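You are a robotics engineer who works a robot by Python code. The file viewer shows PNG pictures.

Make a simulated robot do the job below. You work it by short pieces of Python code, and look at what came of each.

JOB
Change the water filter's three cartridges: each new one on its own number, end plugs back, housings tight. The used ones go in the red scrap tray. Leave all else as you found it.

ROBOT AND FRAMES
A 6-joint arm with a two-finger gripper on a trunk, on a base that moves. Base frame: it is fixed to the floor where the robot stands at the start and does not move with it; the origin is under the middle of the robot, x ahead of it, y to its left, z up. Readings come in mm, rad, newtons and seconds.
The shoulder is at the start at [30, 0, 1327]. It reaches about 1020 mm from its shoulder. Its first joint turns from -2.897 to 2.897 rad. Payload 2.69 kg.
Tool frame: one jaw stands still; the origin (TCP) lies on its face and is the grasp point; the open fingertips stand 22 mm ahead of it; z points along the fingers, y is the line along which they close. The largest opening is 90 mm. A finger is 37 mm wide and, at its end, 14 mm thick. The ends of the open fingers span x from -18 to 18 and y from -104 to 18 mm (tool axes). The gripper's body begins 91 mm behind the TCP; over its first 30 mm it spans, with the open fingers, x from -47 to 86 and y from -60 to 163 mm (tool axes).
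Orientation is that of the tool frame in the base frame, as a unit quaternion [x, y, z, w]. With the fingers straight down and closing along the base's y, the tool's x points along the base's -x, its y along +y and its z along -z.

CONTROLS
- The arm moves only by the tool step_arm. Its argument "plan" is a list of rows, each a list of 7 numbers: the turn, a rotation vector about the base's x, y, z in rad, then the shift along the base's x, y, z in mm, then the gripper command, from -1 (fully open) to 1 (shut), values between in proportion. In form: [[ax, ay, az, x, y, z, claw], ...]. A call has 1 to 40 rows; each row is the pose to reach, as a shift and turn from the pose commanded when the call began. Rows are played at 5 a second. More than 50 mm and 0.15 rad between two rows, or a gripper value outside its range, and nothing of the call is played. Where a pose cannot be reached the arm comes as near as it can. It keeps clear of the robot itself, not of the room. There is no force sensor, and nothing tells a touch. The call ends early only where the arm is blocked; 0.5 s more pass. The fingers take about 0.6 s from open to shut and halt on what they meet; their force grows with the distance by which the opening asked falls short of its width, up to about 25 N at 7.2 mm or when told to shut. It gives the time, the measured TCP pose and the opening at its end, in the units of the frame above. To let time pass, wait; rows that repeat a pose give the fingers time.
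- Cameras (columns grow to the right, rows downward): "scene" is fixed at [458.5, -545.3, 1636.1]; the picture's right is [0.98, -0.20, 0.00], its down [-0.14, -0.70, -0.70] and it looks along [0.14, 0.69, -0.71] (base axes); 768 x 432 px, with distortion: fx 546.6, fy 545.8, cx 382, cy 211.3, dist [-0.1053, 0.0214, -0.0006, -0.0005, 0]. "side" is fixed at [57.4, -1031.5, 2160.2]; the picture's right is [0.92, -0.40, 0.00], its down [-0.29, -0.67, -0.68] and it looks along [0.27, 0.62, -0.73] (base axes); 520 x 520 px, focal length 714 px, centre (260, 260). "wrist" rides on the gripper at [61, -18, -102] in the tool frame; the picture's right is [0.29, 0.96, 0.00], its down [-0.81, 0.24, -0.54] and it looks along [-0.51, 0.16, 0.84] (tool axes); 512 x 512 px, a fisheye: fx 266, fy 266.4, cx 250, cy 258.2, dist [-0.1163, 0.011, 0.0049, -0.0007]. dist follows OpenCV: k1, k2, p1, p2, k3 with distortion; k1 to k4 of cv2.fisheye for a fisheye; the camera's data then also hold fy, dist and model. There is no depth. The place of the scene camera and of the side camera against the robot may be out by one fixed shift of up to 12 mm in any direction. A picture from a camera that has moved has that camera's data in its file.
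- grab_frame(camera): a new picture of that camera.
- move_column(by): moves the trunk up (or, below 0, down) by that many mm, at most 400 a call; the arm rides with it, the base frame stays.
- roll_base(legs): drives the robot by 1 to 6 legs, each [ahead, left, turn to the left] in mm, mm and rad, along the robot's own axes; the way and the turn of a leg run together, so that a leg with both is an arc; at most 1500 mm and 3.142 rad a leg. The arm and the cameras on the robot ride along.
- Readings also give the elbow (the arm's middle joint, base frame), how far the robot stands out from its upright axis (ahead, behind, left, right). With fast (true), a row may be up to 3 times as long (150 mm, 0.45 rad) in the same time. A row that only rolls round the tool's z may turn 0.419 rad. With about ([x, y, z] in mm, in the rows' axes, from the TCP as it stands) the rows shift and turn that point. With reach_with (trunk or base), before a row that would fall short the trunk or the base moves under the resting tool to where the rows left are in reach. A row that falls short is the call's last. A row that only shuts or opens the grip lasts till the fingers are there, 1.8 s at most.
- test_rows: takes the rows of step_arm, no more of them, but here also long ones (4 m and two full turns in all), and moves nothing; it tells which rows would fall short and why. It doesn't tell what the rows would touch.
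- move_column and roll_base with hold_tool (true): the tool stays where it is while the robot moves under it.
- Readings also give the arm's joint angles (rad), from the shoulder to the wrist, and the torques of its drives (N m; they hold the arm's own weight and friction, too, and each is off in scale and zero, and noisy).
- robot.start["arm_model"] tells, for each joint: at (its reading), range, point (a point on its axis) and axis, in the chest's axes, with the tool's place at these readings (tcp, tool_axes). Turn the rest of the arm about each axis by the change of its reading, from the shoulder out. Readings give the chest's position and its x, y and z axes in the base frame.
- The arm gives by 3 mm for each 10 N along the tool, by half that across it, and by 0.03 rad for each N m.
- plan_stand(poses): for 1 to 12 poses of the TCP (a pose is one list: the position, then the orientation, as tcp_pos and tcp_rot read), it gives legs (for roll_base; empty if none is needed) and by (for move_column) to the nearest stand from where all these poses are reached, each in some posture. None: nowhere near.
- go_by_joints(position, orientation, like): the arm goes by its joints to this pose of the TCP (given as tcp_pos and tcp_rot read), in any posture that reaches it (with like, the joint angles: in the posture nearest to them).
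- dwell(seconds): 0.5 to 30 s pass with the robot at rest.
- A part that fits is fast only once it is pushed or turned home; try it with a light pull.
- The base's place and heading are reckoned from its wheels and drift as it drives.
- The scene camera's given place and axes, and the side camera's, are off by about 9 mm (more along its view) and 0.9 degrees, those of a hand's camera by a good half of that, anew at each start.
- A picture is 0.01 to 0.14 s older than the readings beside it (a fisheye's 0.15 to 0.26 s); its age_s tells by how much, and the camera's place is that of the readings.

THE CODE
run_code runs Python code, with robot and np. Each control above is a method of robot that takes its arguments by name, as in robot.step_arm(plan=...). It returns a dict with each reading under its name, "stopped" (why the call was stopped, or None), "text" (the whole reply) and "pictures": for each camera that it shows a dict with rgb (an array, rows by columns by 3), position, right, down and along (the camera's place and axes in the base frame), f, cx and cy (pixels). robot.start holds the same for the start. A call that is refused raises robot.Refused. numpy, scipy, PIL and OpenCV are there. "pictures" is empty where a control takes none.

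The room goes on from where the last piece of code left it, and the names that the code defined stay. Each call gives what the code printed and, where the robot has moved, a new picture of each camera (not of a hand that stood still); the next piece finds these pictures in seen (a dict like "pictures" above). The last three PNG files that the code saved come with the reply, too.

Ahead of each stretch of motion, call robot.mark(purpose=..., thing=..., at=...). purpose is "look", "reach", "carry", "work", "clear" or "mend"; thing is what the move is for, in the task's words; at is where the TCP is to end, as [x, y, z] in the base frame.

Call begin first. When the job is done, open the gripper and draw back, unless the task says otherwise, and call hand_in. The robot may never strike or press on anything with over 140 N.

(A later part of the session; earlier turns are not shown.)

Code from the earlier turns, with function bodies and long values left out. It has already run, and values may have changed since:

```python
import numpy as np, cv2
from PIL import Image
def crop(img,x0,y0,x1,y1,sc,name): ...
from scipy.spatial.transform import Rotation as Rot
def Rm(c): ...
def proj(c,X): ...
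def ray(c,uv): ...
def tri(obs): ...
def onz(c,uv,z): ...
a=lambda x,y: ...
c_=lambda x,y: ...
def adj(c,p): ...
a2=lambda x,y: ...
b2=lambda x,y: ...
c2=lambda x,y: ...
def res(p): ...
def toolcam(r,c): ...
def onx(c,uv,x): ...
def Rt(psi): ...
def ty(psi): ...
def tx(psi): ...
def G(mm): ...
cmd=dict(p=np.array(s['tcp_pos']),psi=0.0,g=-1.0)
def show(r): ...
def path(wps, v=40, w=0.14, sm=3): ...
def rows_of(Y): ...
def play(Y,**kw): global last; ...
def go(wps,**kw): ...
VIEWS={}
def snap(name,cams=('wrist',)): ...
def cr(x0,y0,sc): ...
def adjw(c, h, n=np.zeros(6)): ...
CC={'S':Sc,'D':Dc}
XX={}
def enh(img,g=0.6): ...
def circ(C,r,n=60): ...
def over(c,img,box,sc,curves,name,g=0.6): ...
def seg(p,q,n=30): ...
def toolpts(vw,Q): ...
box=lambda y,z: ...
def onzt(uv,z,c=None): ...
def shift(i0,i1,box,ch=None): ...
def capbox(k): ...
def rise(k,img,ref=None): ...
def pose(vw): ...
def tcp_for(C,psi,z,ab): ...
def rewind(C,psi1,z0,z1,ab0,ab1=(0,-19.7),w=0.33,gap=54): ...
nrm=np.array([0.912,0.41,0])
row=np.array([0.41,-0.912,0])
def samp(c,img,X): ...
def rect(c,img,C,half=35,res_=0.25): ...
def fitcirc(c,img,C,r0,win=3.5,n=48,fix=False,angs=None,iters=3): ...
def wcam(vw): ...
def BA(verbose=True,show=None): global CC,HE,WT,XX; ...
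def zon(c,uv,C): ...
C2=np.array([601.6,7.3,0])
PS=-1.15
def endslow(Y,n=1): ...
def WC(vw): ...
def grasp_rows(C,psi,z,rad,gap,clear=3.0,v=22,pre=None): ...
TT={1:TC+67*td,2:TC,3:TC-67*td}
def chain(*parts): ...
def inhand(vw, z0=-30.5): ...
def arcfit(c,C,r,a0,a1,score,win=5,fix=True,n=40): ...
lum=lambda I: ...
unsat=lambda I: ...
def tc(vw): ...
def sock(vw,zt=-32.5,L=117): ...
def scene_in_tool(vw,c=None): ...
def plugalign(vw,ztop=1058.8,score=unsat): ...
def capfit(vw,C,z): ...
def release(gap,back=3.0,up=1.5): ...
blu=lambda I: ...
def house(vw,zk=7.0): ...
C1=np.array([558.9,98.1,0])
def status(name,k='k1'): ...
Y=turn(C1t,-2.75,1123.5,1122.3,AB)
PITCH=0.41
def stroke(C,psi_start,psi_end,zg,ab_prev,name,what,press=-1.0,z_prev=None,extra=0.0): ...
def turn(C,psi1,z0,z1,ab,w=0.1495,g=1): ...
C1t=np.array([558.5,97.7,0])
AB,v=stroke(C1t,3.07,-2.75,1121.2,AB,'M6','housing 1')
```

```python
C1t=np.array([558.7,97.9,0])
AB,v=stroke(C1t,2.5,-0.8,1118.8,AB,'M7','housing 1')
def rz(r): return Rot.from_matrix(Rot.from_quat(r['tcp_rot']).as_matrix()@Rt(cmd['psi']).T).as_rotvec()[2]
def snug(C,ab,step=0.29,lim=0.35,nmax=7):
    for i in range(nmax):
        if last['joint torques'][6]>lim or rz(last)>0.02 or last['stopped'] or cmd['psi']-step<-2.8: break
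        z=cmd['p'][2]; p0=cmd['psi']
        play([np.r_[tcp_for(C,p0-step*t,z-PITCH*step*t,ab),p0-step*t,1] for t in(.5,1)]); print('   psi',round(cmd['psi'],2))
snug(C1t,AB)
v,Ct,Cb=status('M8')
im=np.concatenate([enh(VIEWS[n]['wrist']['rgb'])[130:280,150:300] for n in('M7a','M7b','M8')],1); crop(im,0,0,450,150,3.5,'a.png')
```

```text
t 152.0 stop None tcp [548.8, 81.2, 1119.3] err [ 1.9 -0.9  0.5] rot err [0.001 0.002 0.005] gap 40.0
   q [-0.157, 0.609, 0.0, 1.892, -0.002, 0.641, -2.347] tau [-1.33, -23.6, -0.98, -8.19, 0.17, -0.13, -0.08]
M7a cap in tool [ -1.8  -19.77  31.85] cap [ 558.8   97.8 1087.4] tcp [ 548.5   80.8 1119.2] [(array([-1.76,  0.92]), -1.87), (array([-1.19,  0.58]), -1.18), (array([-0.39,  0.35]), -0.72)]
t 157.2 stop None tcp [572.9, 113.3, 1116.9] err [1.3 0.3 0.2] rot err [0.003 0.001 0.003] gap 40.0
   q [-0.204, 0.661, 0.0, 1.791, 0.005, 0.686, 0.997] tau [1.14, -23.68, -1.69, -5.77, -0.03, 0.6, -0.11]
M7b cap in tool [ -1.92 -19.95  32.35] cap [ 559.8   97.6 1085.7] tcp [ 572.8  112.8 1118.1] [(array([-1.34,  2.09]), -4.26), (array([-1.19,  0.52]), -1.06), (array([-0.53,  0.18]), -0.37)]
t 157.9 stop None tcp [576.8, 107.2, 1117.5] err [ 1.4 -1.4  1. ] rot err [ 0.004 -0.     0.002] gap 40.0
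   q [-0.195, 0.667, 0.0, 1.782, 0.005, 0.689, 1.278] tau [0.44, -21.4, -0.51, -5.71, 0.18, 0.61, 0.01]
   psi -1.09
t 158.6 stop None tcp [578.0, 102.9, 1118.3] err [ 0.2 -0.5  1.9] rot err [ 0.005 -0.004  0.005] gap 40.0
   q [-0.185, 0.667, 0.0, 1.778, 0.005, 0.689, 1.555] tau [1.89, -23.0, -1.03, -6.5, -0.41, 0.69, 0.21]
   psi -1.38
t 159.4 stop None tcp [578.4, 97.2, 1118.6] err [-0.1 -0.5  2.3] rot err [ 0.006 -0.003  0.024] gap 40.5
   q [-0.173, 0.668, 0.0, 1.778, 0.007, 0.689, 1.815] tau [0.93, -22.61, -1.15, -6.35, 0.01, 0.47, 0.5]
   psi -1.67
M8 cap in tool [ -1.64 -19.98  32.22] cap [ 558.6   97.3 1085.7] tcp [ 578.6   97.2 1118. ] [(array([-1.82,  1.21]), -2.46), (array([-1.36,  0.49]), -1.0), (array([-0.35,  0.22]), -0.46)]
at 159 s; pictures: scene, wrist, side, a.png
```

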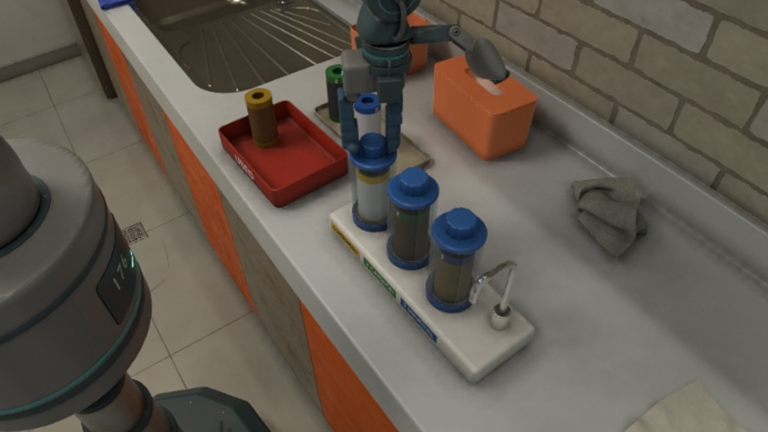

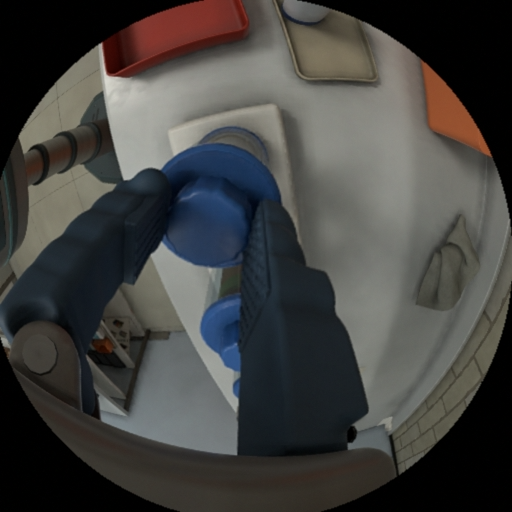

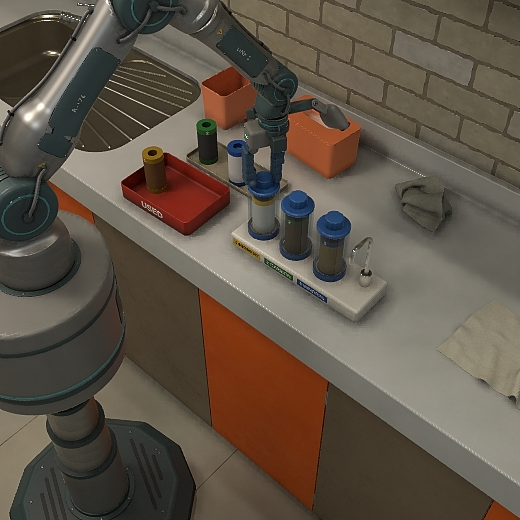

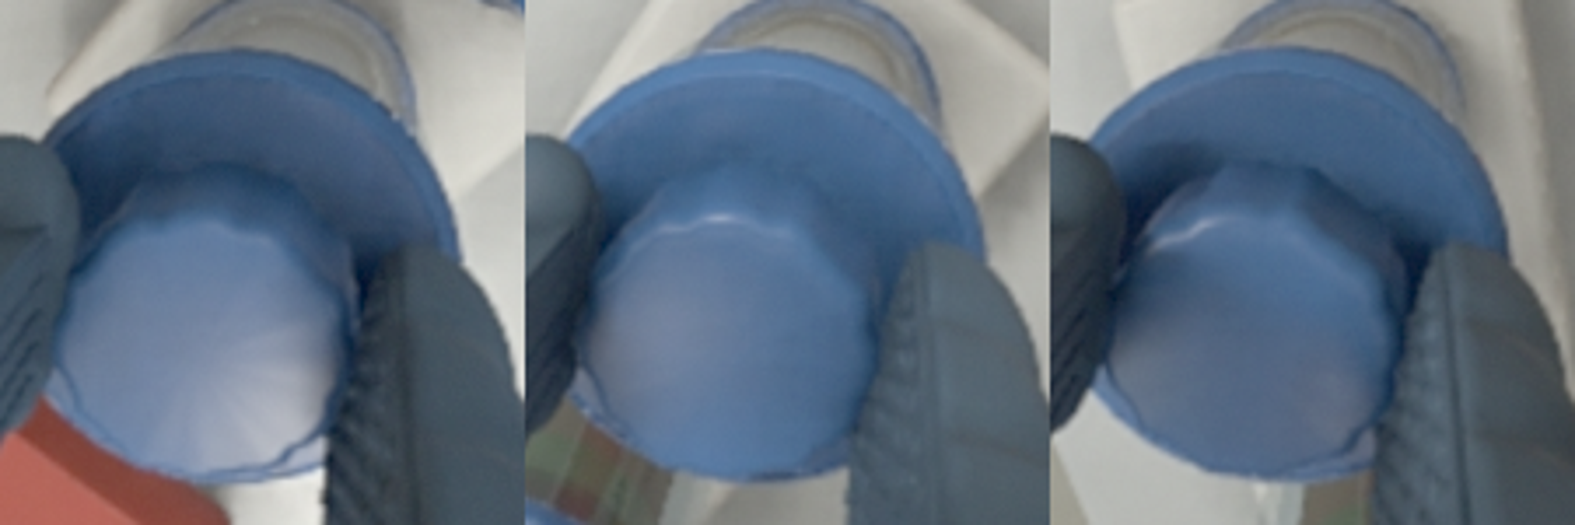

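```python
def flute(vw):
    # world angle of the knob's flutes, from the wrist picture
    c=tc(vw); C,_=house(vw); z=C[2]-23.4+1.0
    th=np.radians(np.arange(-60,70,1.5)); rr=np.arange(16,23,0.1)
    X=np.stack([C[0]+np.outer(np.cos(th),rr),C[1]+np.outer(np.sin(th),rr),z+np.zeros((len(th),len(rr)))],-1)
    return samp(c,c['rgb'],X)
def knobimg(vw,half=26):
    c=WC(vw); C,_=house(vw); p,R,_,_=pose(vw); K=p+R@(C-[0,0,23.4])
    return enh(rect(c,c['rgb'],K,half=half,res_=0.12).astype(np.uint8),.5)
p0=cmd['psi']; z=cmd['p'][2]+0.7
r=play([np.r_[tcp_for(C1t,p0-.2*t,z,AB),p0-.2*t,1] for t in(.5,1,1)])
v,Ct,Cb=status('M9')
Image.fromarray(np.concatenate([knobimg(VIEWS[n]) for n in('M7b','M8','M9')],1)).save('a.png')
im=np.concatenate([enh(VIEWS[n]['scene']['rgb'])[125:175,345:400] for n in('M8','M9')],1); crop(im,0,0,110,50,14,'b.png')
```

```text
t 160.3 stop None tcp [578.7, 93.9, 1117.5] err [0.6 0.1 0.5] rot err [ 0.003 -0.008  0.015] gap 39.9
   q [-0.168, 0.665, 0.0, 1.787, 0.002, 0.679, 2.023] tau [0.9, -23.16, -0.43, -7.48, 0.17, 0.12, 0.3]
M9 cap in tool [ -1.45 -20.14  31.93] cap [ 559.2   97.9 1086.1] tcp [ 578.8   93.5 1118.1] [(array([-1.75,  1.3 ]), -2.65), (array([-1.25,  0.55]), -1.12), (array([-0.63,  0.29]), -0.6)]
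at 160 s; pictures: scene, wrist, side, a.png, b.png
```

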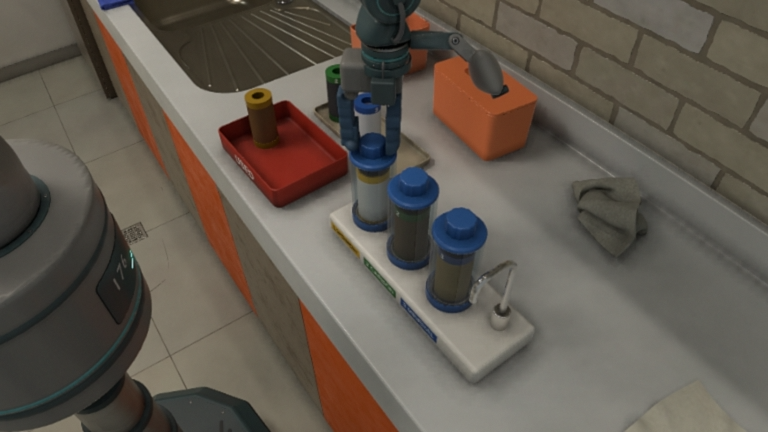

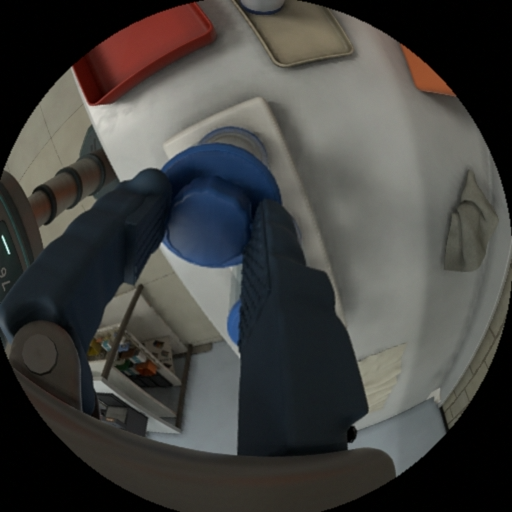

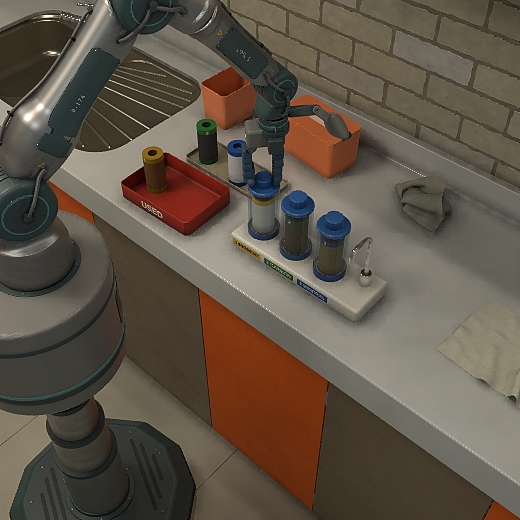

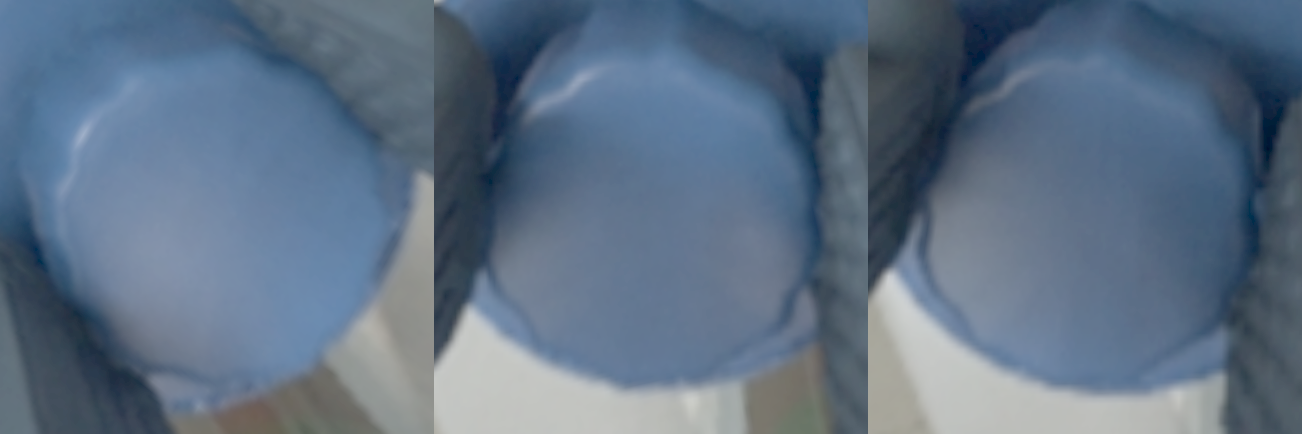

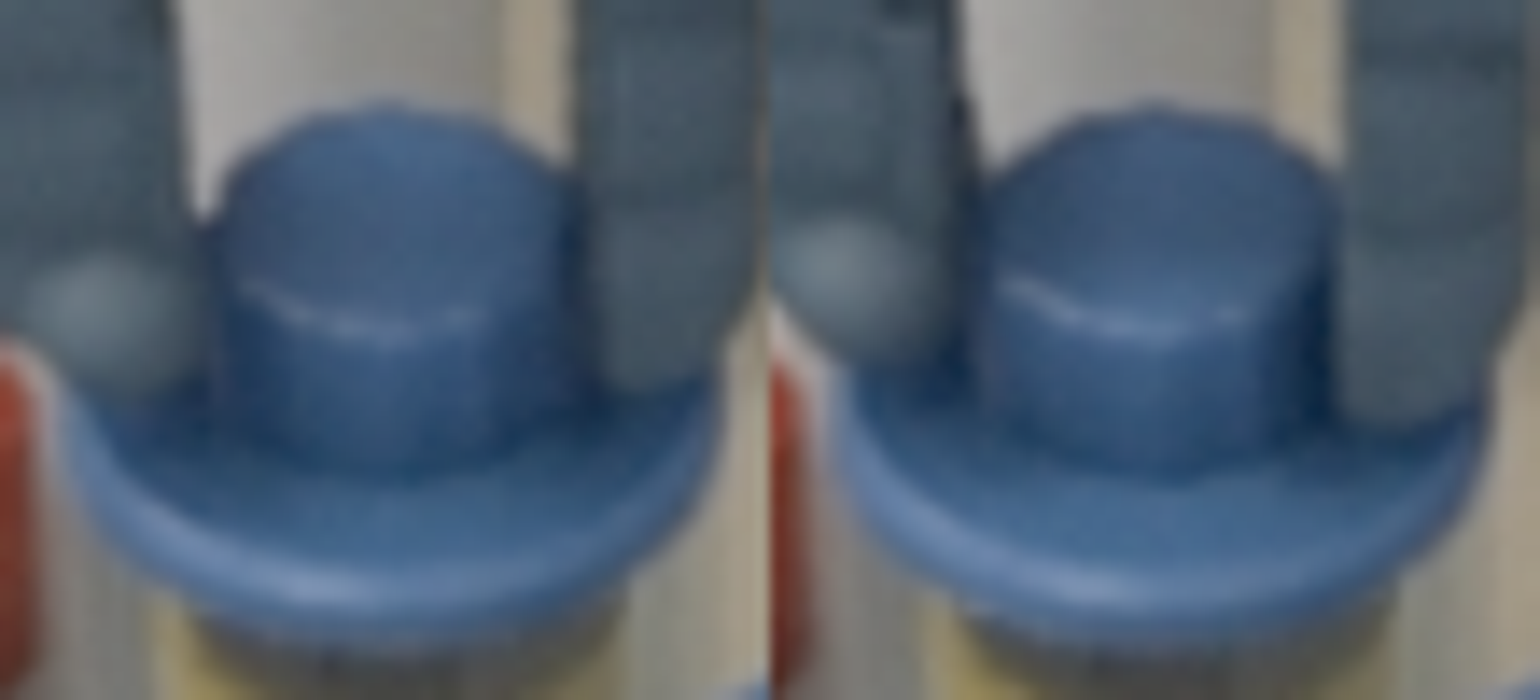

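```python
print([capfit(VIEWS[n],C2,1086.5)[0].round(1) for n in('M4','M5a','M5b','M6a','M6b','M7a','M2','M3')])
C2=np.array([601.2,7.0,0]); ZK=1117.3
robot.mark(purpose='clear',thing='housing 1',at=list(cmd['p']+[0,0,30]))
ps0=cmd['psi']
Y=chain(lambda:release(54,3.5,0),lambda:grasp_rows(C2,-2.75,ZK,19.8,54,clear=3.5,v=14,pre=[(cmd['p']+[0,0,33],ps0,G(54),18),(tcp_for(C2,-2.75,1150,(0,-23.3)),-2.75,G(54))]))
print(Y.round(2))
robot.mark(purpose='reach',thing='housing 2',at=list(Y[-1,:3]))
r=play(Y); v,Ct,Cb=status('N1')
```

```text
[array([ 600.8,    6.6, 1086.5]), array([ 600.9,    5.8, 1086.5]), array([ 598.6,    6.3, 1086.5]), array([ 601.5,    6.5, 1086.5]), array([ 599.9,    7.2, 1086.5]), array([ 601.2,    6.7, 1086.5]), array([ 601. ,    8.5, 1086.5]), array([ 600.9,    6.8, 1086.5])]
[[ 578.1    93.8  1117.01   -1.87   -0.2 ]
 [ 581.45   92.77 1119.01   -1.87   -0.2 ]
 [ 581.45   92.77 1127.44   -1.87   -0.2 ]
 [ 581.54   92.41 1143.94   -1.87   -0.2 ]
 [ 583.77   84.06 1151.84   -1.94   -0.2 ]
 [ 588.05   68.05 1151.54   -2.07   -0.2 ]
 [ 592.32   52.05 1151.25   -2.2    -0.2 ]
 [ 596.59   36.05 1150.95   -2.34   -0.2 ]
 [ 600.86   20.04 1150.65   -2.47   -0.2 ]
 [ 605.13    4.04 1150.35   -2.6    -0.2 ]
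 [ 608.68   -9.25 1147.87   -2.71   -0.2 ]
 [ 610.09  -14.54 1138.99   -2.75   -0.2 ]
 [ 610.09  -14.54 1125.86   -2.75   -0.2 ]
 [ 610.09  -14.54 1119.3    -2.75   -0.2 ]
 [ 608.76  -11.3  1117.3    -2.75   -0.09]
 [ 608.76  -11.3  1117.3    -2.75    1.  ]]
t 164.8 stop None tcp [609.0, -12.3, 1117.3] err [ 0.2 -1.   0. ] rot err [ 0.     0.    -0.001] gap 40.4
   q [0.023, 0.707, 0.0, 1.698, 0.003, 0.733, 2.726] tau [1.84, -26.11, -1.16, -9.23, -0.45, -0.12, -0.15]
N1 cap in tool [ -1.03 -19.91  31.8 ] cap [ 599.9    6.4 1086.5] tcp [ 608.4  -11.8 1118.2] [(array([-1.93,  1.11]), -2.26), (array([-1.77,  0.66]), -1.34), (array([-0.94,  0.2 ]), -0.41)]
at 165 s; pictures: scene, wrist, side
```

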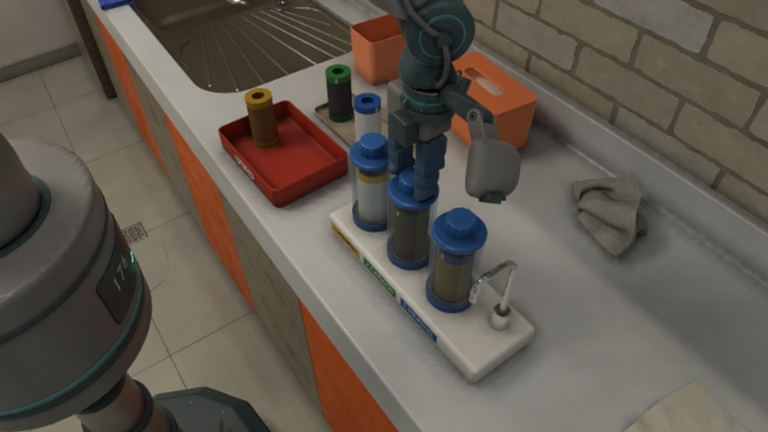

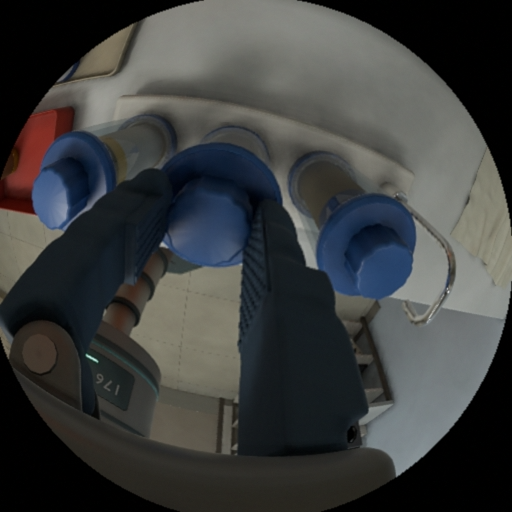

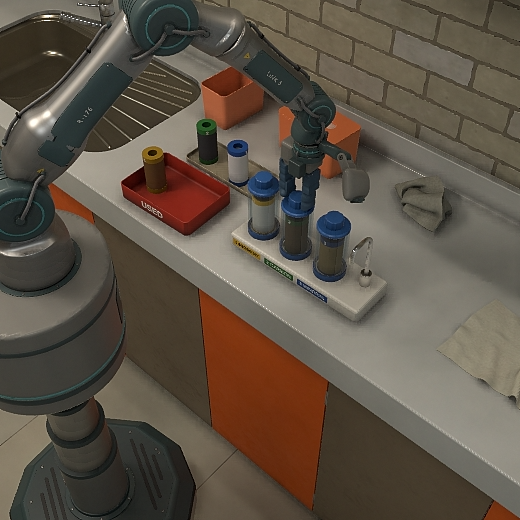

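```python
C2=np.array([600.5,6.7,0]); AB=(-1.0,-19.8)
Y=turn(C2,2.89,1117.5,1117.5+PITCH*5.64,AB)
robot.mark(purpose='work',thing='housing 2: unscrew',at=list(Y[-1,:3]))
r=play(Y); v,Ct,Cb=status('N2')
im=np.concatenate([enh(VIEWS[n]['wrist']['rgb'])[130:280,150:300] for n in('N1','N2')],1); crop(im,0,0,300,150,4,'a.png')
```

```text
t 173.0 stop None tcp [596.7, -13.1, 1120.1] err [ 0.2 -0.4  0.3] rot err [0.001 0.006 0.009] gap 40.4
   q [0.024, 0.684, 0.0, 1.737, 0.0, 0.724, -2.922] tau [2.68, -25.45, -1.23, -8.19, -0.92, -0.56, -0.03]
N2 cap in tool [ -0.69 -19.71  32.05] cap [ 600.5    6.9 1088.2] tcp [ 596.5  -12.4 1120.3] [(array([-11.61,  -3.12]), 6.36), (array([10.89, -1.26]), 2.56), (array([-0.57,  0.18]), -0.37)]
at 173 s; pictures: scene, wrist, side, a.png
```

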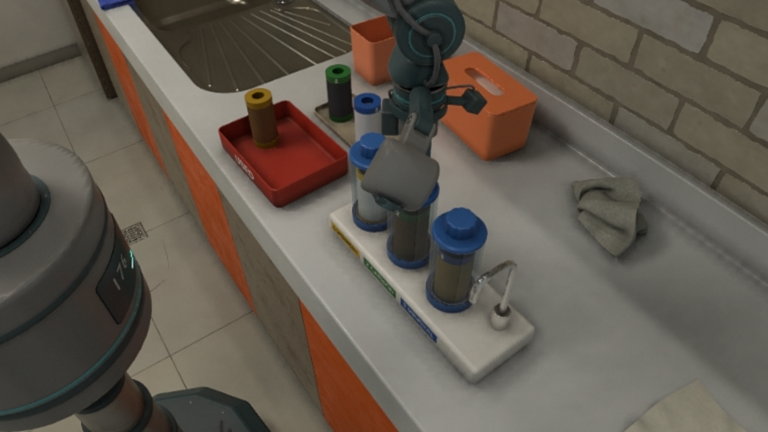

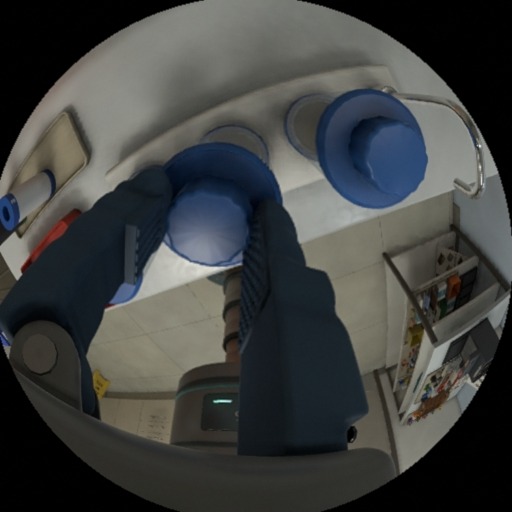

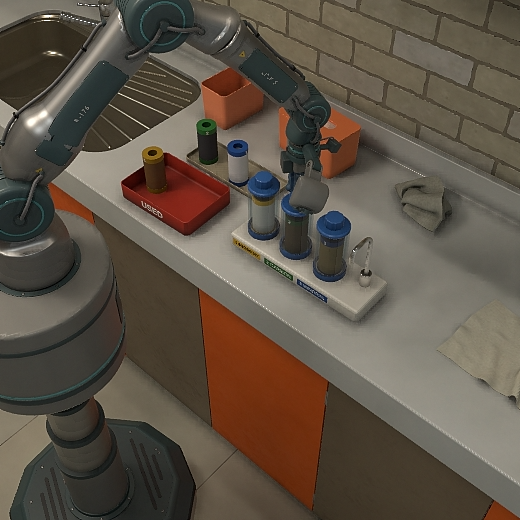

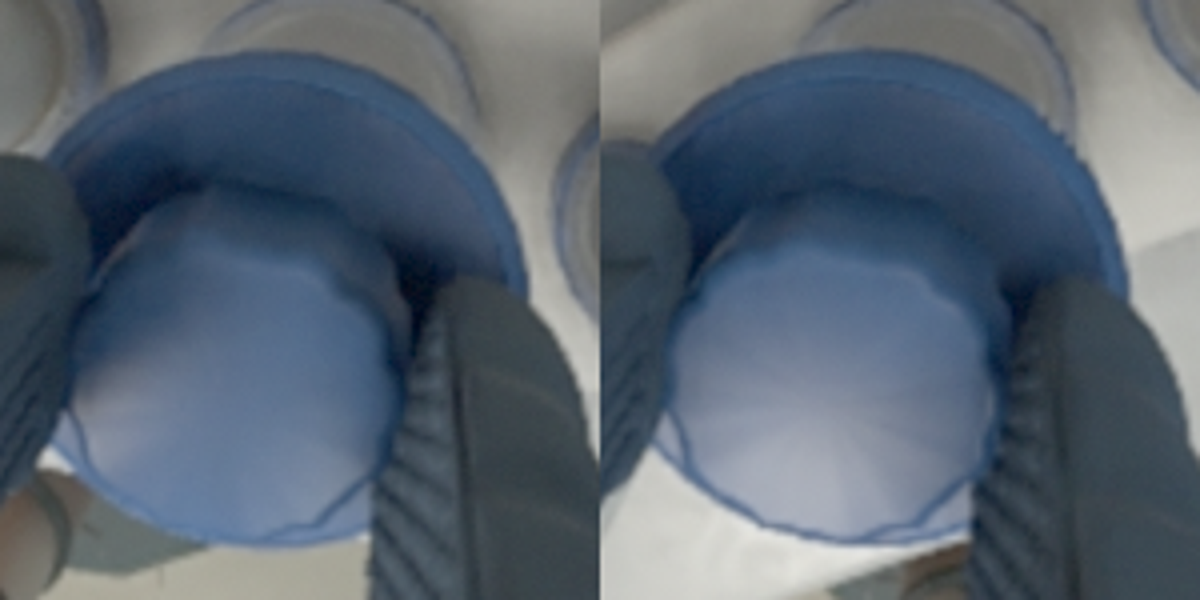

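```python
def status(name):
    v=snap(name,('wrist','scene','side')); C,b=house(v); p,R,_,_=pose(v)
    print(name,'cap in tool',C,'cap',(p+R@C).round(1),'tcp',p.round(1)); return v,C,p+R@C
AB,v=stroke(C2,-2.9,2.88,1119.7,(-0.8,-19.8),'N3','housing 2',press=0)
AB,v=stroke(C2,-2.9,2.88,1122.1,AB,'N4','housing 2',press=0)
```

```text
t 178.5 stop None tcp [606.9, -12.5, 1118.7] err [ 1.7 -0.1 -1. ] rot err [-0.001  0.006 -0.001] gap 39.9
   q [0.023, 0.7, 0.0, 1.709, 0.0, 0.733, 2.878] tau [1.53, -26.39, -1.06, -9.91, -0.6, -0.56, -0.19]
N3a cap in tool [  0.23 -19.72  30.57] cap [ 601.1    6.5 1089.2] tcp [ 605.6  -12.8 1119.7]
t 186.8 stop None tcp [594.9, -11.3, 1121.5] err [-0.3  1.  -0.6] rot err [-0.001  0.008  0.003] gap 39.9
   q [0.021, 0.679, 0.0, 1.742, -0.002, 0.728, -2.902] tau [0.85, -26.21, -0.81, -8.89, -0.47, -0.65, -0.13]
N3b cap in tool [  0.41 -19.68  31.2 ] cap [ 600.3    7.3 1090.9] tcp [ 595.   -11.6 1122.2]
t 192.7 stop None tcp [604.5, -13.6, 1122.4] err [-0.7 -1.2  0.3] rot err [ 0.     0.    -0.005] gap 40.4
   q [0.023, 0.693, 0.0, 1.714, 0.002, 0.731, 2.878] tau [-0.05, -26.03, -0.85, -9.94, -0.18, -0.66, -0.2]
N4a cap in tool [  0.2  -19.91  30.63] cap [ 600.     6.5 1092.2] tcp [ 604.4  -12.9 1122.8]
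t 201.1 stop None tcp [595.1, -12.1, 1125.3] err [-0.1  0.2  0.5] rot err [-0.001  0.006  0.005] gap 40.4
   q [0.021, 0.672, 0.0, 1.742, -0.003, 0.73, -2.902] tau [2.25, -26.7, -1.6, -9.16, -0.42, -0.74, -0.2]
N4b cap in tool [  0.44 -19.8   31.39] cap [ 600.2    6.9 1094. ] tcp [ 594.9  -12.1 1125.5]
at 201 s; pictures: scene, wrist, side
```

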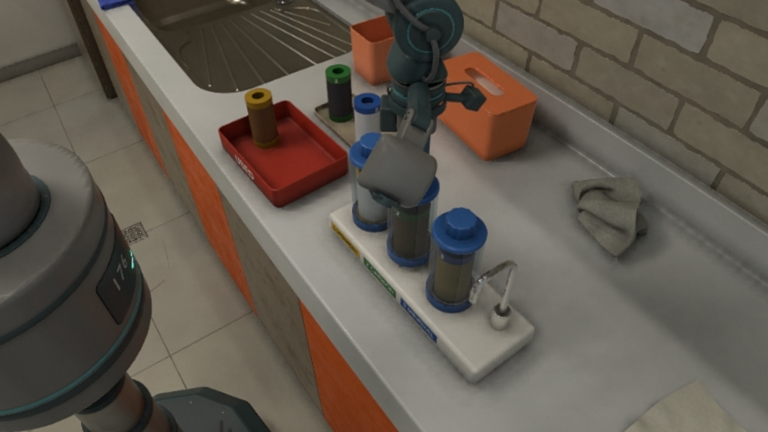

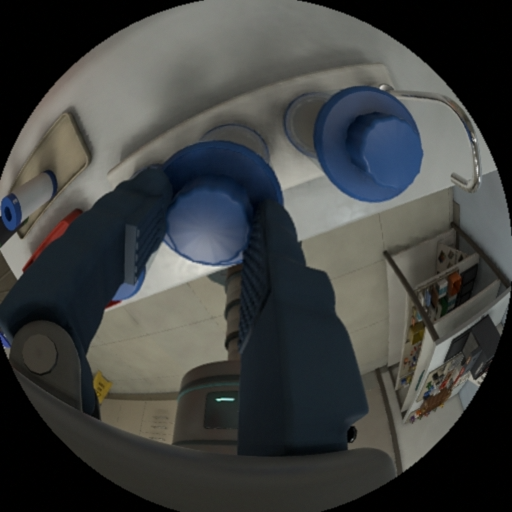

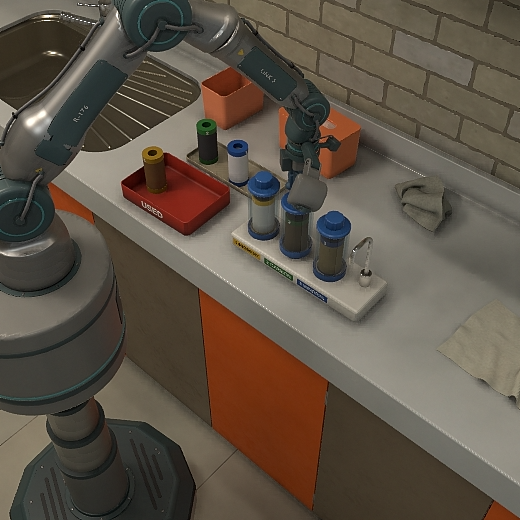

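```python
AB,v=stroke(C2,0.5,2.85,1124.7,AB,'N5','housing 2',press=0.3,extra=2.0)
r=play([np.r_[cmd['p']+[0,0,2],cmd['psi'],1]]); v,Ct,Cb=status('N6')
```

```text
t 204.7 stop None tcp [590.5, 24.1, 1124.4] err [-0.6  0.1 -0.3] rot err [-0.001  0.004 -0.007] gap 40.0
   q [-0.044, 0.667, 0.0, 1.756, 0.0, 0.723, -0.45] tau [1.23, -24.71, -1.06, -9.64, -0.23, -0.38, -0.2]
N5a cap in tool [ -1.27 -19.67  31.22] cap [ 600.3    7.6 1094.2] tcp [ 590.1   24.4 1125.4]
t 208.6 stop None tcp [597.2, -13.6, 1128.4] err [ 1.2 -1.   0.1] rot err [-0.    -0.002 -0.004] gap 40.0
   q [0.024, 0.665, 0.0, 1.742, 0.0, 0.73, -2.869] tau [-0.35, -24.73, -1.17, -8.25, -0.31, -0.03, -0.17]
N5b cap in tool [ -1.23 -19.68  31.41] cap [ 602.     5.2 1097.7] tcp [ 597.3  -13.9 1129.1]
t 209.2 stop None tcp [596.0, -13.0, 1131.5] err [-0.  -0.4  1.2] rot err [ 0.     0.    -0.004] gap 40.0
   q [0.023, 0.661, 0.0, 1.742, 0.0, 0.733, -2.868] tau [-0.05, -25.55, -0.57, -8.47, -0.12, 0.16, -0.12]
N6 cap in tool [ -1.27 -19.69  31.37] cap [ 601.5    6.5 1100. ] tcp [ 596.9  -12.7 1131.4]
at 209 s; pictures: scene, wrist, side
```

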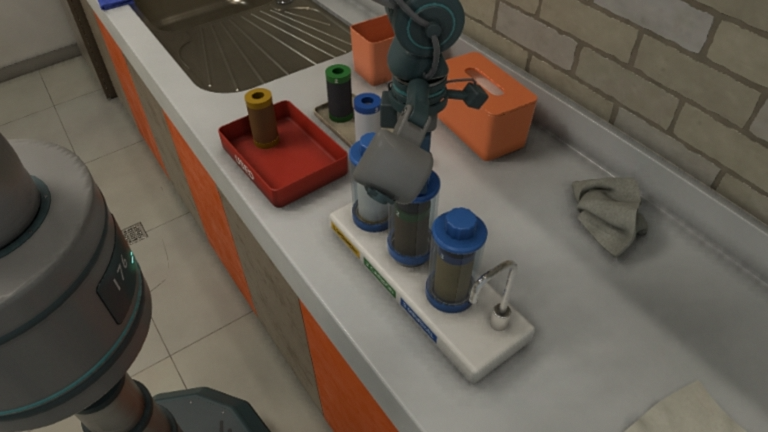

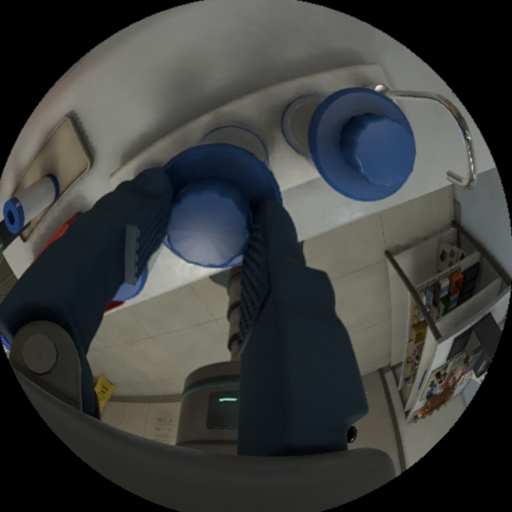

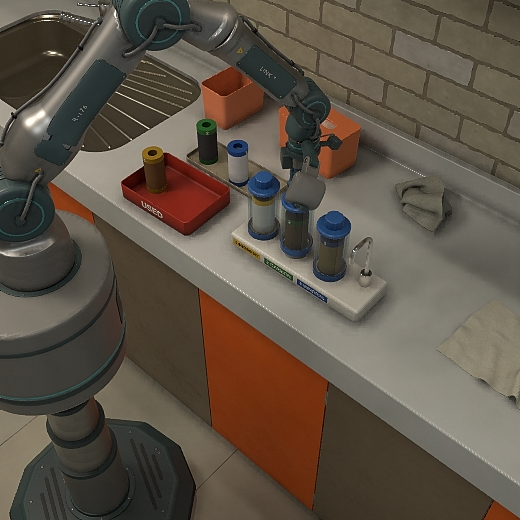

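```python
def opath(wps,ab,**kw):
    # waypoints give the held thing's axis (x,y) and the TCP height
    sv=dict(cmd); cmd['p']=np.r_[(cmd['p']+ab[0]*tx(cmd['psi'])+ab[1]*ty(cmd['psi']))[:2],cmd['p'][2]]
    Y=path([(np.r_[w[0][:2],w[1]],)+tuple(w[2:]) for w in wps],**kw); cmd.update(sv)
    for y in Y: y[:3]=tcp_for(y[:2],y[3],y[2],ab)
    return Y
def check(Y):
    Q=np.r_[[np.r_[cmd['p'],cmd['psi'],cmd['g']]],Y]; d=np.diff(Q,axis=0)
    print(len(Y),'rows; max step',np.linalg.norm(d[:,:3],axis=1).max().round(1),abs(d[:,3]).max().round(3),robot.test_rows(plan=rows_of(Y[:40]))['text'])
P2=C2+137*nrm+12*row; AB=(-1.25,-19.7); print(P2)
Y=opath([(C2,1145,2.85,1,12),(C2,1288,2.2,1,30),(C2+55*nrm,1290,1.9,1,30),(P2,1235,1.35,1,34),(P2,1092,0.55,1,32),(P2,1074,0.5,1,6)],AB,w=0.148); Y=endslow(Y); check(Y)
robot.mark(purpose='carry',thing='housing 2',at=list(Y[-1,:3]))
r=play(Y); v,Ct,Cb=status('O1')
crop(enh(v['scene']['rgb']),340,110,540,290,6,'a.png')
```

```text
[730.364  51.926   0.   ]
24 rows; max step 28.9 0.142 every row is in reach
t 214.2 stop None tcp [720.9, 68.2, 1075.2] err [ 1.1 -0.4  1.2] rot err [-0.     0.002  0.004] gap 40.0
   q [-0.098, 1.011, 0.0, 1.201, 0.002, 0.927, -0.405] tau [-0.67, -32.33, -1.0, -8.8, -0.13, 0.09, -0.28]
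O1 cap in tool [ -1.19 -19.87  31.64] cap [ 730.6   51.5 1043.6] tcp [ 720.1   68.4 1075.3]
at 214 s; pictures: scene, wrist, side, a.png
```

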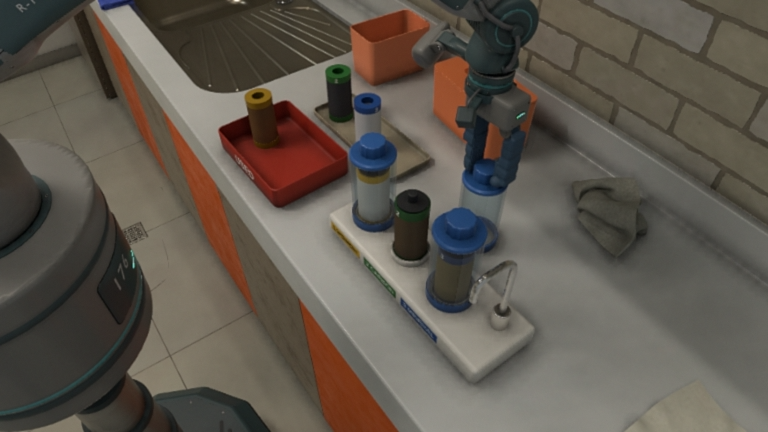

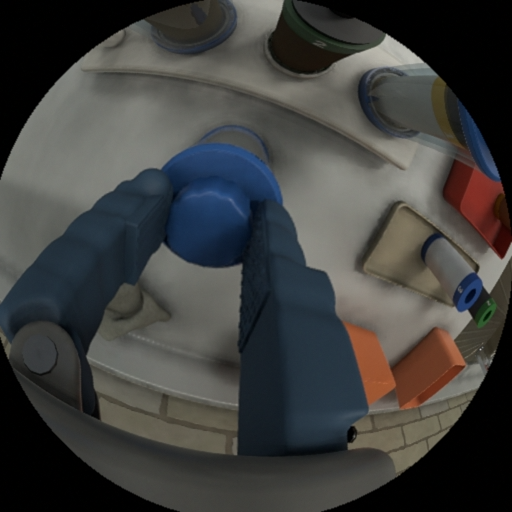

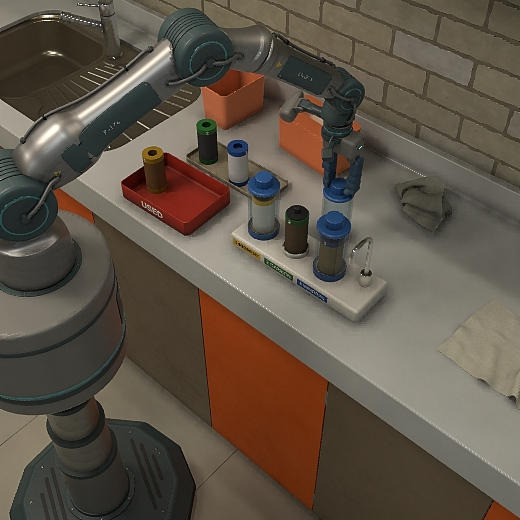

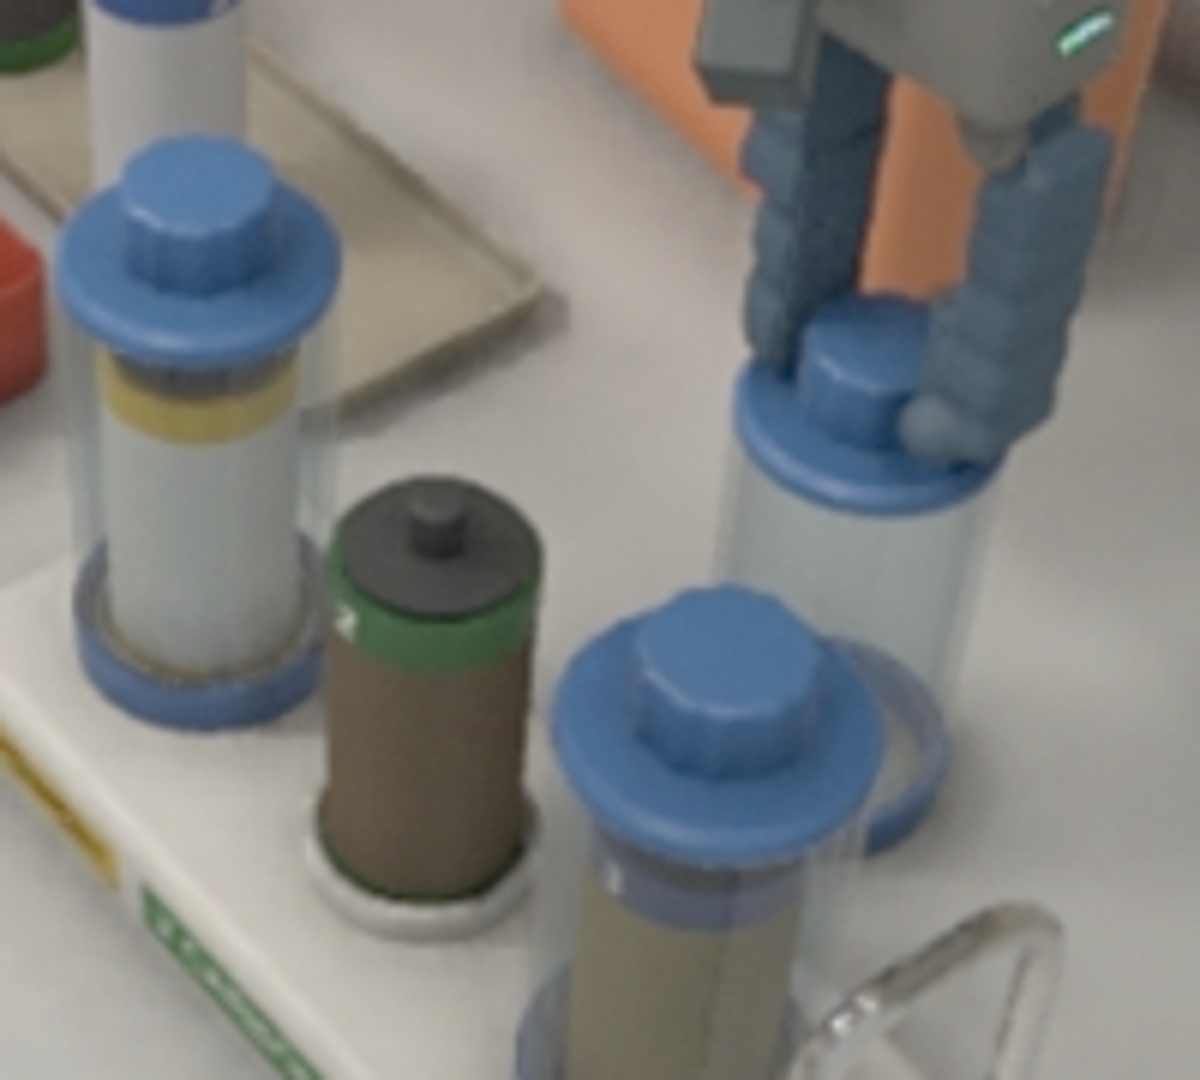

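```python
cs=dict(CC['S']); cs['rgb']=v['scene']['rgb']; print('disc 2',fitcirc(cs,cs['rgb'],[600.5,6.7,1061.5],24.5,win=2.5))
cs['rgb']=VIEWS['H2']['scene']['rgb']; print('disc 1 (ref, at 558.6,98.3)',fitcirc(cs,cs['rgb'],[558.6,98.3,1061.5],24.5,win=2.5))
P2=np.array([730.6,51.5,0]); ZC=1027.7
robot.mark(purpose='clear',thing='housing 2',at=list(cmd['p']+[0,0,40]))
ps0=cmd['psi']
Y=chain(lambda:release(54,3.5,0),lambda:grasp_rows(C2,PS,ZC,27,74,clear=3.3,v=22,pre=[(cmd['p']+[0,0,36],ps0,G(56),20),(np.array([685,45,1148]),-0.3,G(64)),(tcp_for(C2,PS,1140,(0,-30.3)),PS,G(74)),(tcp_for(C2,PS,1100,(0,-30.3)),PS,G(74),20)]))
check(Y); print(Y.round(1))
robot.mark(purpose='reach',thing='used cartridge 2',at=list(Y[-1,:3]))
r=play(Y); v=snap('O2',('wrist','scene','side')); print(pose(v)[0],inhand(v)[0])
```

```text
disc 2 (array([ 601.27059168,    5.19942149, 1061.5       ]), np.float64(25.57343664084805), np.float64(0.3823050168511628), 48)
disc 1 (ref, at 558.6,98.3) (array([ 559.35083373,   96.53335283, 1061.5       ]), np.float64(25.2569333359512), np.float64(0.3066516524160008), 48)
24 rows; max step 21.7 0.138 every row is in reach
[[ 719.8   68.6 1074.     0.5   -0.2]
 [ 718.1   71.7 1076.     0.5   -0.2]
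 [ 718.1   71.7 1085.9    0.5   -0.2]
 [ 717.6   71.3 1104.4    0.5   -0.2]
 [ 714.3   68.6 1116.2    0.4   -0.3]
 [ 708.5   63.9 1122.5    0.3   -0.3]
 [ 702.8   59.3 1128.7    0.1   -0.3]
 [ 697.1   54.7 1134.9   -0.    -0.4]
 [ 691.3   50.1 1141.1   -0.1   -0.4]
 [ 684.9   45.5 1145.9   -0.3   -0.4]
 [ 676.7   41.2 1146.8   -0.4   -0.5]
 [ 667.4   37.  1145.5   -0.6   -0.5]
 [ 658.2   32.8 1144.2   -0.7   -0.5]
 [ 648.9   28.5 1142.9   -0.8   -0.6]
 [ 639.7   24.3 1141.6   -1.    -0.6]
 [ 631.6   20.6 1138.    -1.1   -0.6]
 [ 628.2   19.1 1125.1   -1.2   -0.6]
 [ 628.2   19.1 1105.1   -1.2   -0.6]
 [ 628.2   19.1 1084.1   -1.2   -0.6]
 [ 628.2   19.1 1062.3   -1.2   -0.6]
 [ 628.2   19.1 1040.6   -1.2   -0.6]
 [ 628.2   19.1 1029.7   -1.2   -0.6]
 [ 625.1   17.7 1027.7   -1.2   -0.5]
 [ 625.1   17.7 1027.7   -1.2    1. ]]
t 220.8 stop None tcp [625.0, 17.2, 1028.5] err [-0.1 -0.5  0.8] rot err [ 0.     0.004 -0.   ] gap 58.6
   q [-0.028, 0.894, 0.0, 1.623, 0.002, 0.625, 1.178] tau [0.44, -27.06, -0.87, -7.69, -0.01, -0.22, -0.1]
[ 625.16958574   16.7269327  1029.27908855] [  1.42079892 -26.09959989 -30.78479384]
at 221 s; pictures: scene, wrist, side
```

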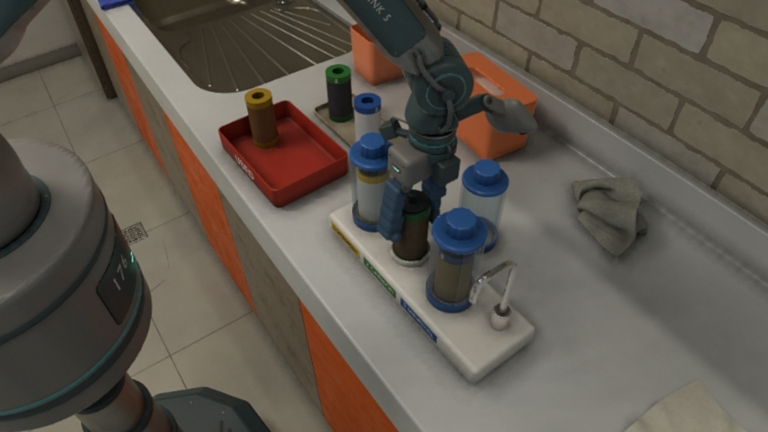

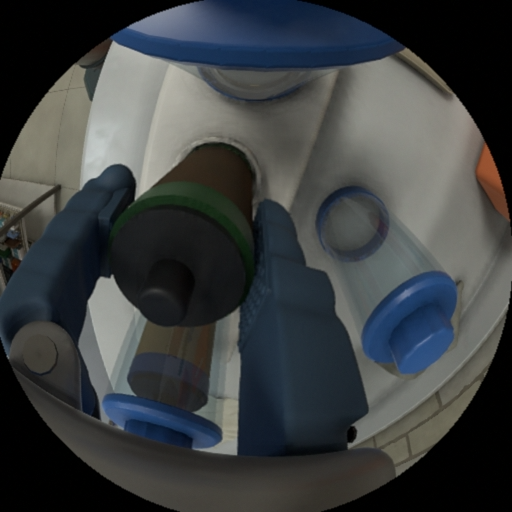

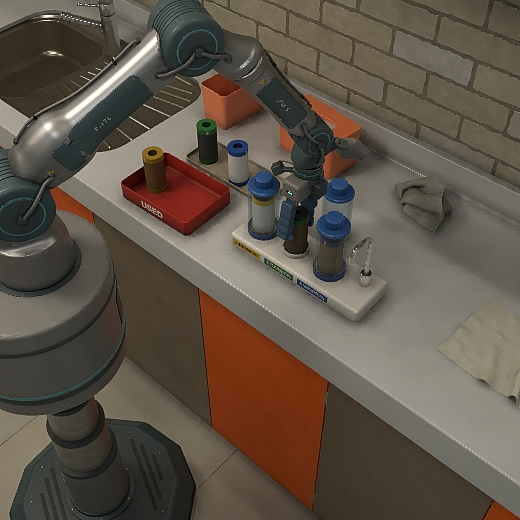

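```python
ABc=(0,-27)
Y=opath([(C2,1042,PS,1,12),(C2,1085,PS,1,22),(C2-120*nrm,1085,PS,1,35),(C1-122*nrm-20*row,1080,PS,1,40),(TT[2],1065,PS,1,40),(TT[2],1004,PS,1,26),(TT[2],989,PS,1,7)],ABc); Y=endslow(Y); check(Y)
Cc=np.array([(y[:3]-27*ty(PS)) for y in Y]); print([(round((c_-C1)@nrm),round((c_-C1)@row),round(c_[2])) for c_ in Cc])
robot.mark(purpose='carry',thing='used cartridge 2',at=list(Y[-1,:3]))
r=play(Y); v=snap('O3',('wrist','scene','side')); p,R,_,_=pose(v); Ct=inhand(v)[0]; print(p,Ct,p+R@Ct)
c=WC(v); print('nG',fitcirc(c,c['rgb'],XX['nG'],12.4),[ (n,fitcirc(WC(VIEWS[n]),VIEWS[n]['wrist']['rgb'],XX['nG'],12.4)[0].round(1)) for n in('J1','L1','L2','L3')])
```

```text
24 rows; max step 39.6 0.0 every row is in reach
[(0, 100, 1032), (0, 100, 1042), (0, 100, 1060), (-9, 100, 1075), (-30, 100, 1084), (-63, 100, 1085), (-93, 96, 1085), (-113, 78, 1084), (-121, 46, 1083), (-120, 7, 1081), (-115, -32, 1079), (-105, -70, 1077), (-93, -107, 1075), (-80, -145, 1073), (-68, -182, 1070), (-55, -220, 1068), (-45, -251, 1062), (-39, -269, 1048), (-37, -275, 1027), (-37, -275, 1008), (-37, -275, 996), (-37, -275, 991), (-37, -275, 989), (-37, -275, 989)]
t 225.7 stop None tcp [437.3, 344.6, 989.5] err [ 0.1 -0.3  0.5] rot err [ 0.002  0.003 -0.   ] gap 58.6
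   q [-0.703, 0.881, 0.0, 1.831, 0.003, 0.428, 1.852] tau [0.69, -26.4, -1.05, -4.42, 0.03, 0.03, -0.25]
[436.99541649 345.42403901 990.13752777] [ -3.07984895 -27.0587349  -27.89358041] [ 413.63389375  331.53605175 1018.08525571]
nG (array([ 554.38170834,  451.45425256, 1018.24992373]), np.float64(12.037750771575887), np.float64(0.1722139504354816), 45) [('J1', array([ 553. ,  455.5, 1018.2])), ('L1', array([ 551.5,  450.4, 1018.2])), ('L2', array([ 552.4,  450.3, 1018.2])), ('L3', array([ 554.9,  449.5, 1018.2]))]
at 226 s; pictures: scene, wrist, side
```

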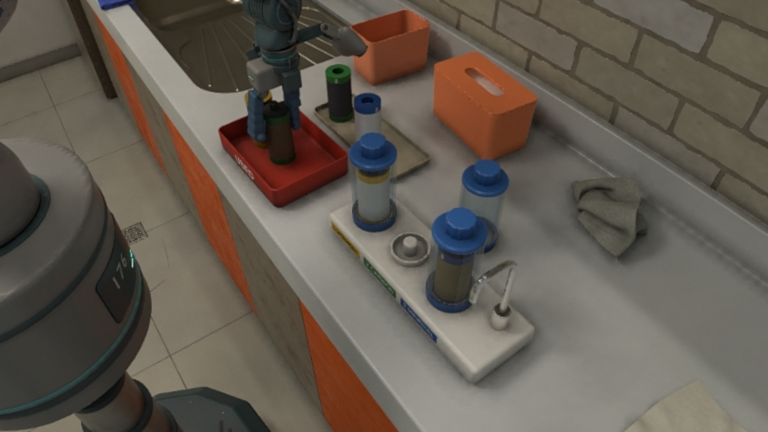

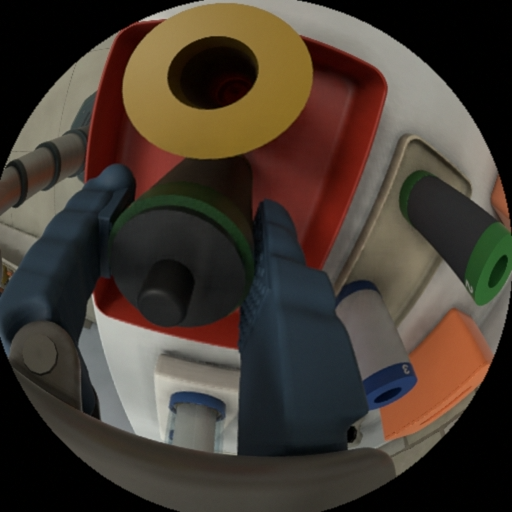

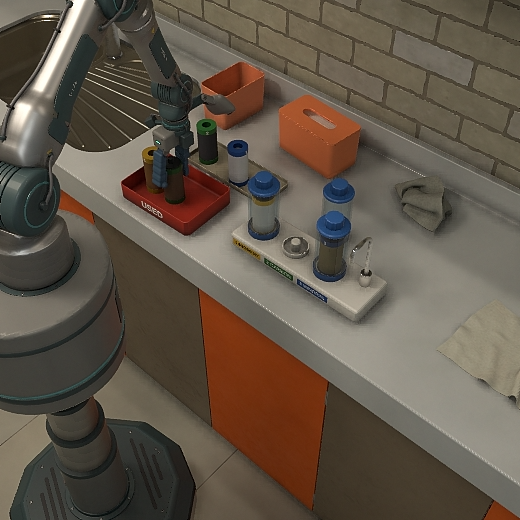

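```python
NG=np.array([549.7,451.6,0]); ZN=988.3
robot.mark(purpose='clear',thing='used cartridge 2',at=list(cmd['p']+3*ty(PS)+[0,0,85]))
Y=chain(lambda:release(74,3,0),lambda:grasp_rows(NG,PS,ZN,27,74,clear=3.5,v=22,pre=[(cmd['p']+[0,0,84],PS,G(74),30),(tcp_for(NG,PS,1075,(0,-30.5)),PS,G(74),42)]))
check(Y)
robot.mark(purpose='reach',thing='new cartridge 2',at=list(Y[-1,:3]))
r=play(Y); v=snap('O4',('wrist','scene','side')); p,R,_,_=pose(v); Ct=inhand(v)[0]; print(p,Ct,p+R@Ct)
cs=dict(CC['S']); cs['rgb']=v['scene']['rgb']; print('socket 2 (scene)',arcfit(cs,[600.5,6.7,955],29.3,0,360,lum))
```

```text
16 rows; max step 41.9 0.0 every row is in reach
t 230.9 stop None tcp [575.7, 461.6, 989.3] err [ 1.4 -1.   1. ] rot err [-0.003 -0.001 -0.   ] gap 57.6
   q [-0.703, 1.204, 0.0, 1.047, -0.002, 0.887, 1.855] tau [0.22, -33.17, -0.82, -9.71, 0.0, 0.03, -0.23]
[574.83796447 462.18202041 989.71136858] [ -1.47379328 -25.6962835  -32.66125348] [ 552.00868179  450.39184247 1022.40760825]
socket 2 (scene) (array([600.61,   6.4 , 955.  ]), np.float64(29.09), 0.12)
at 231 s; pictures: scene, wrist, side
```

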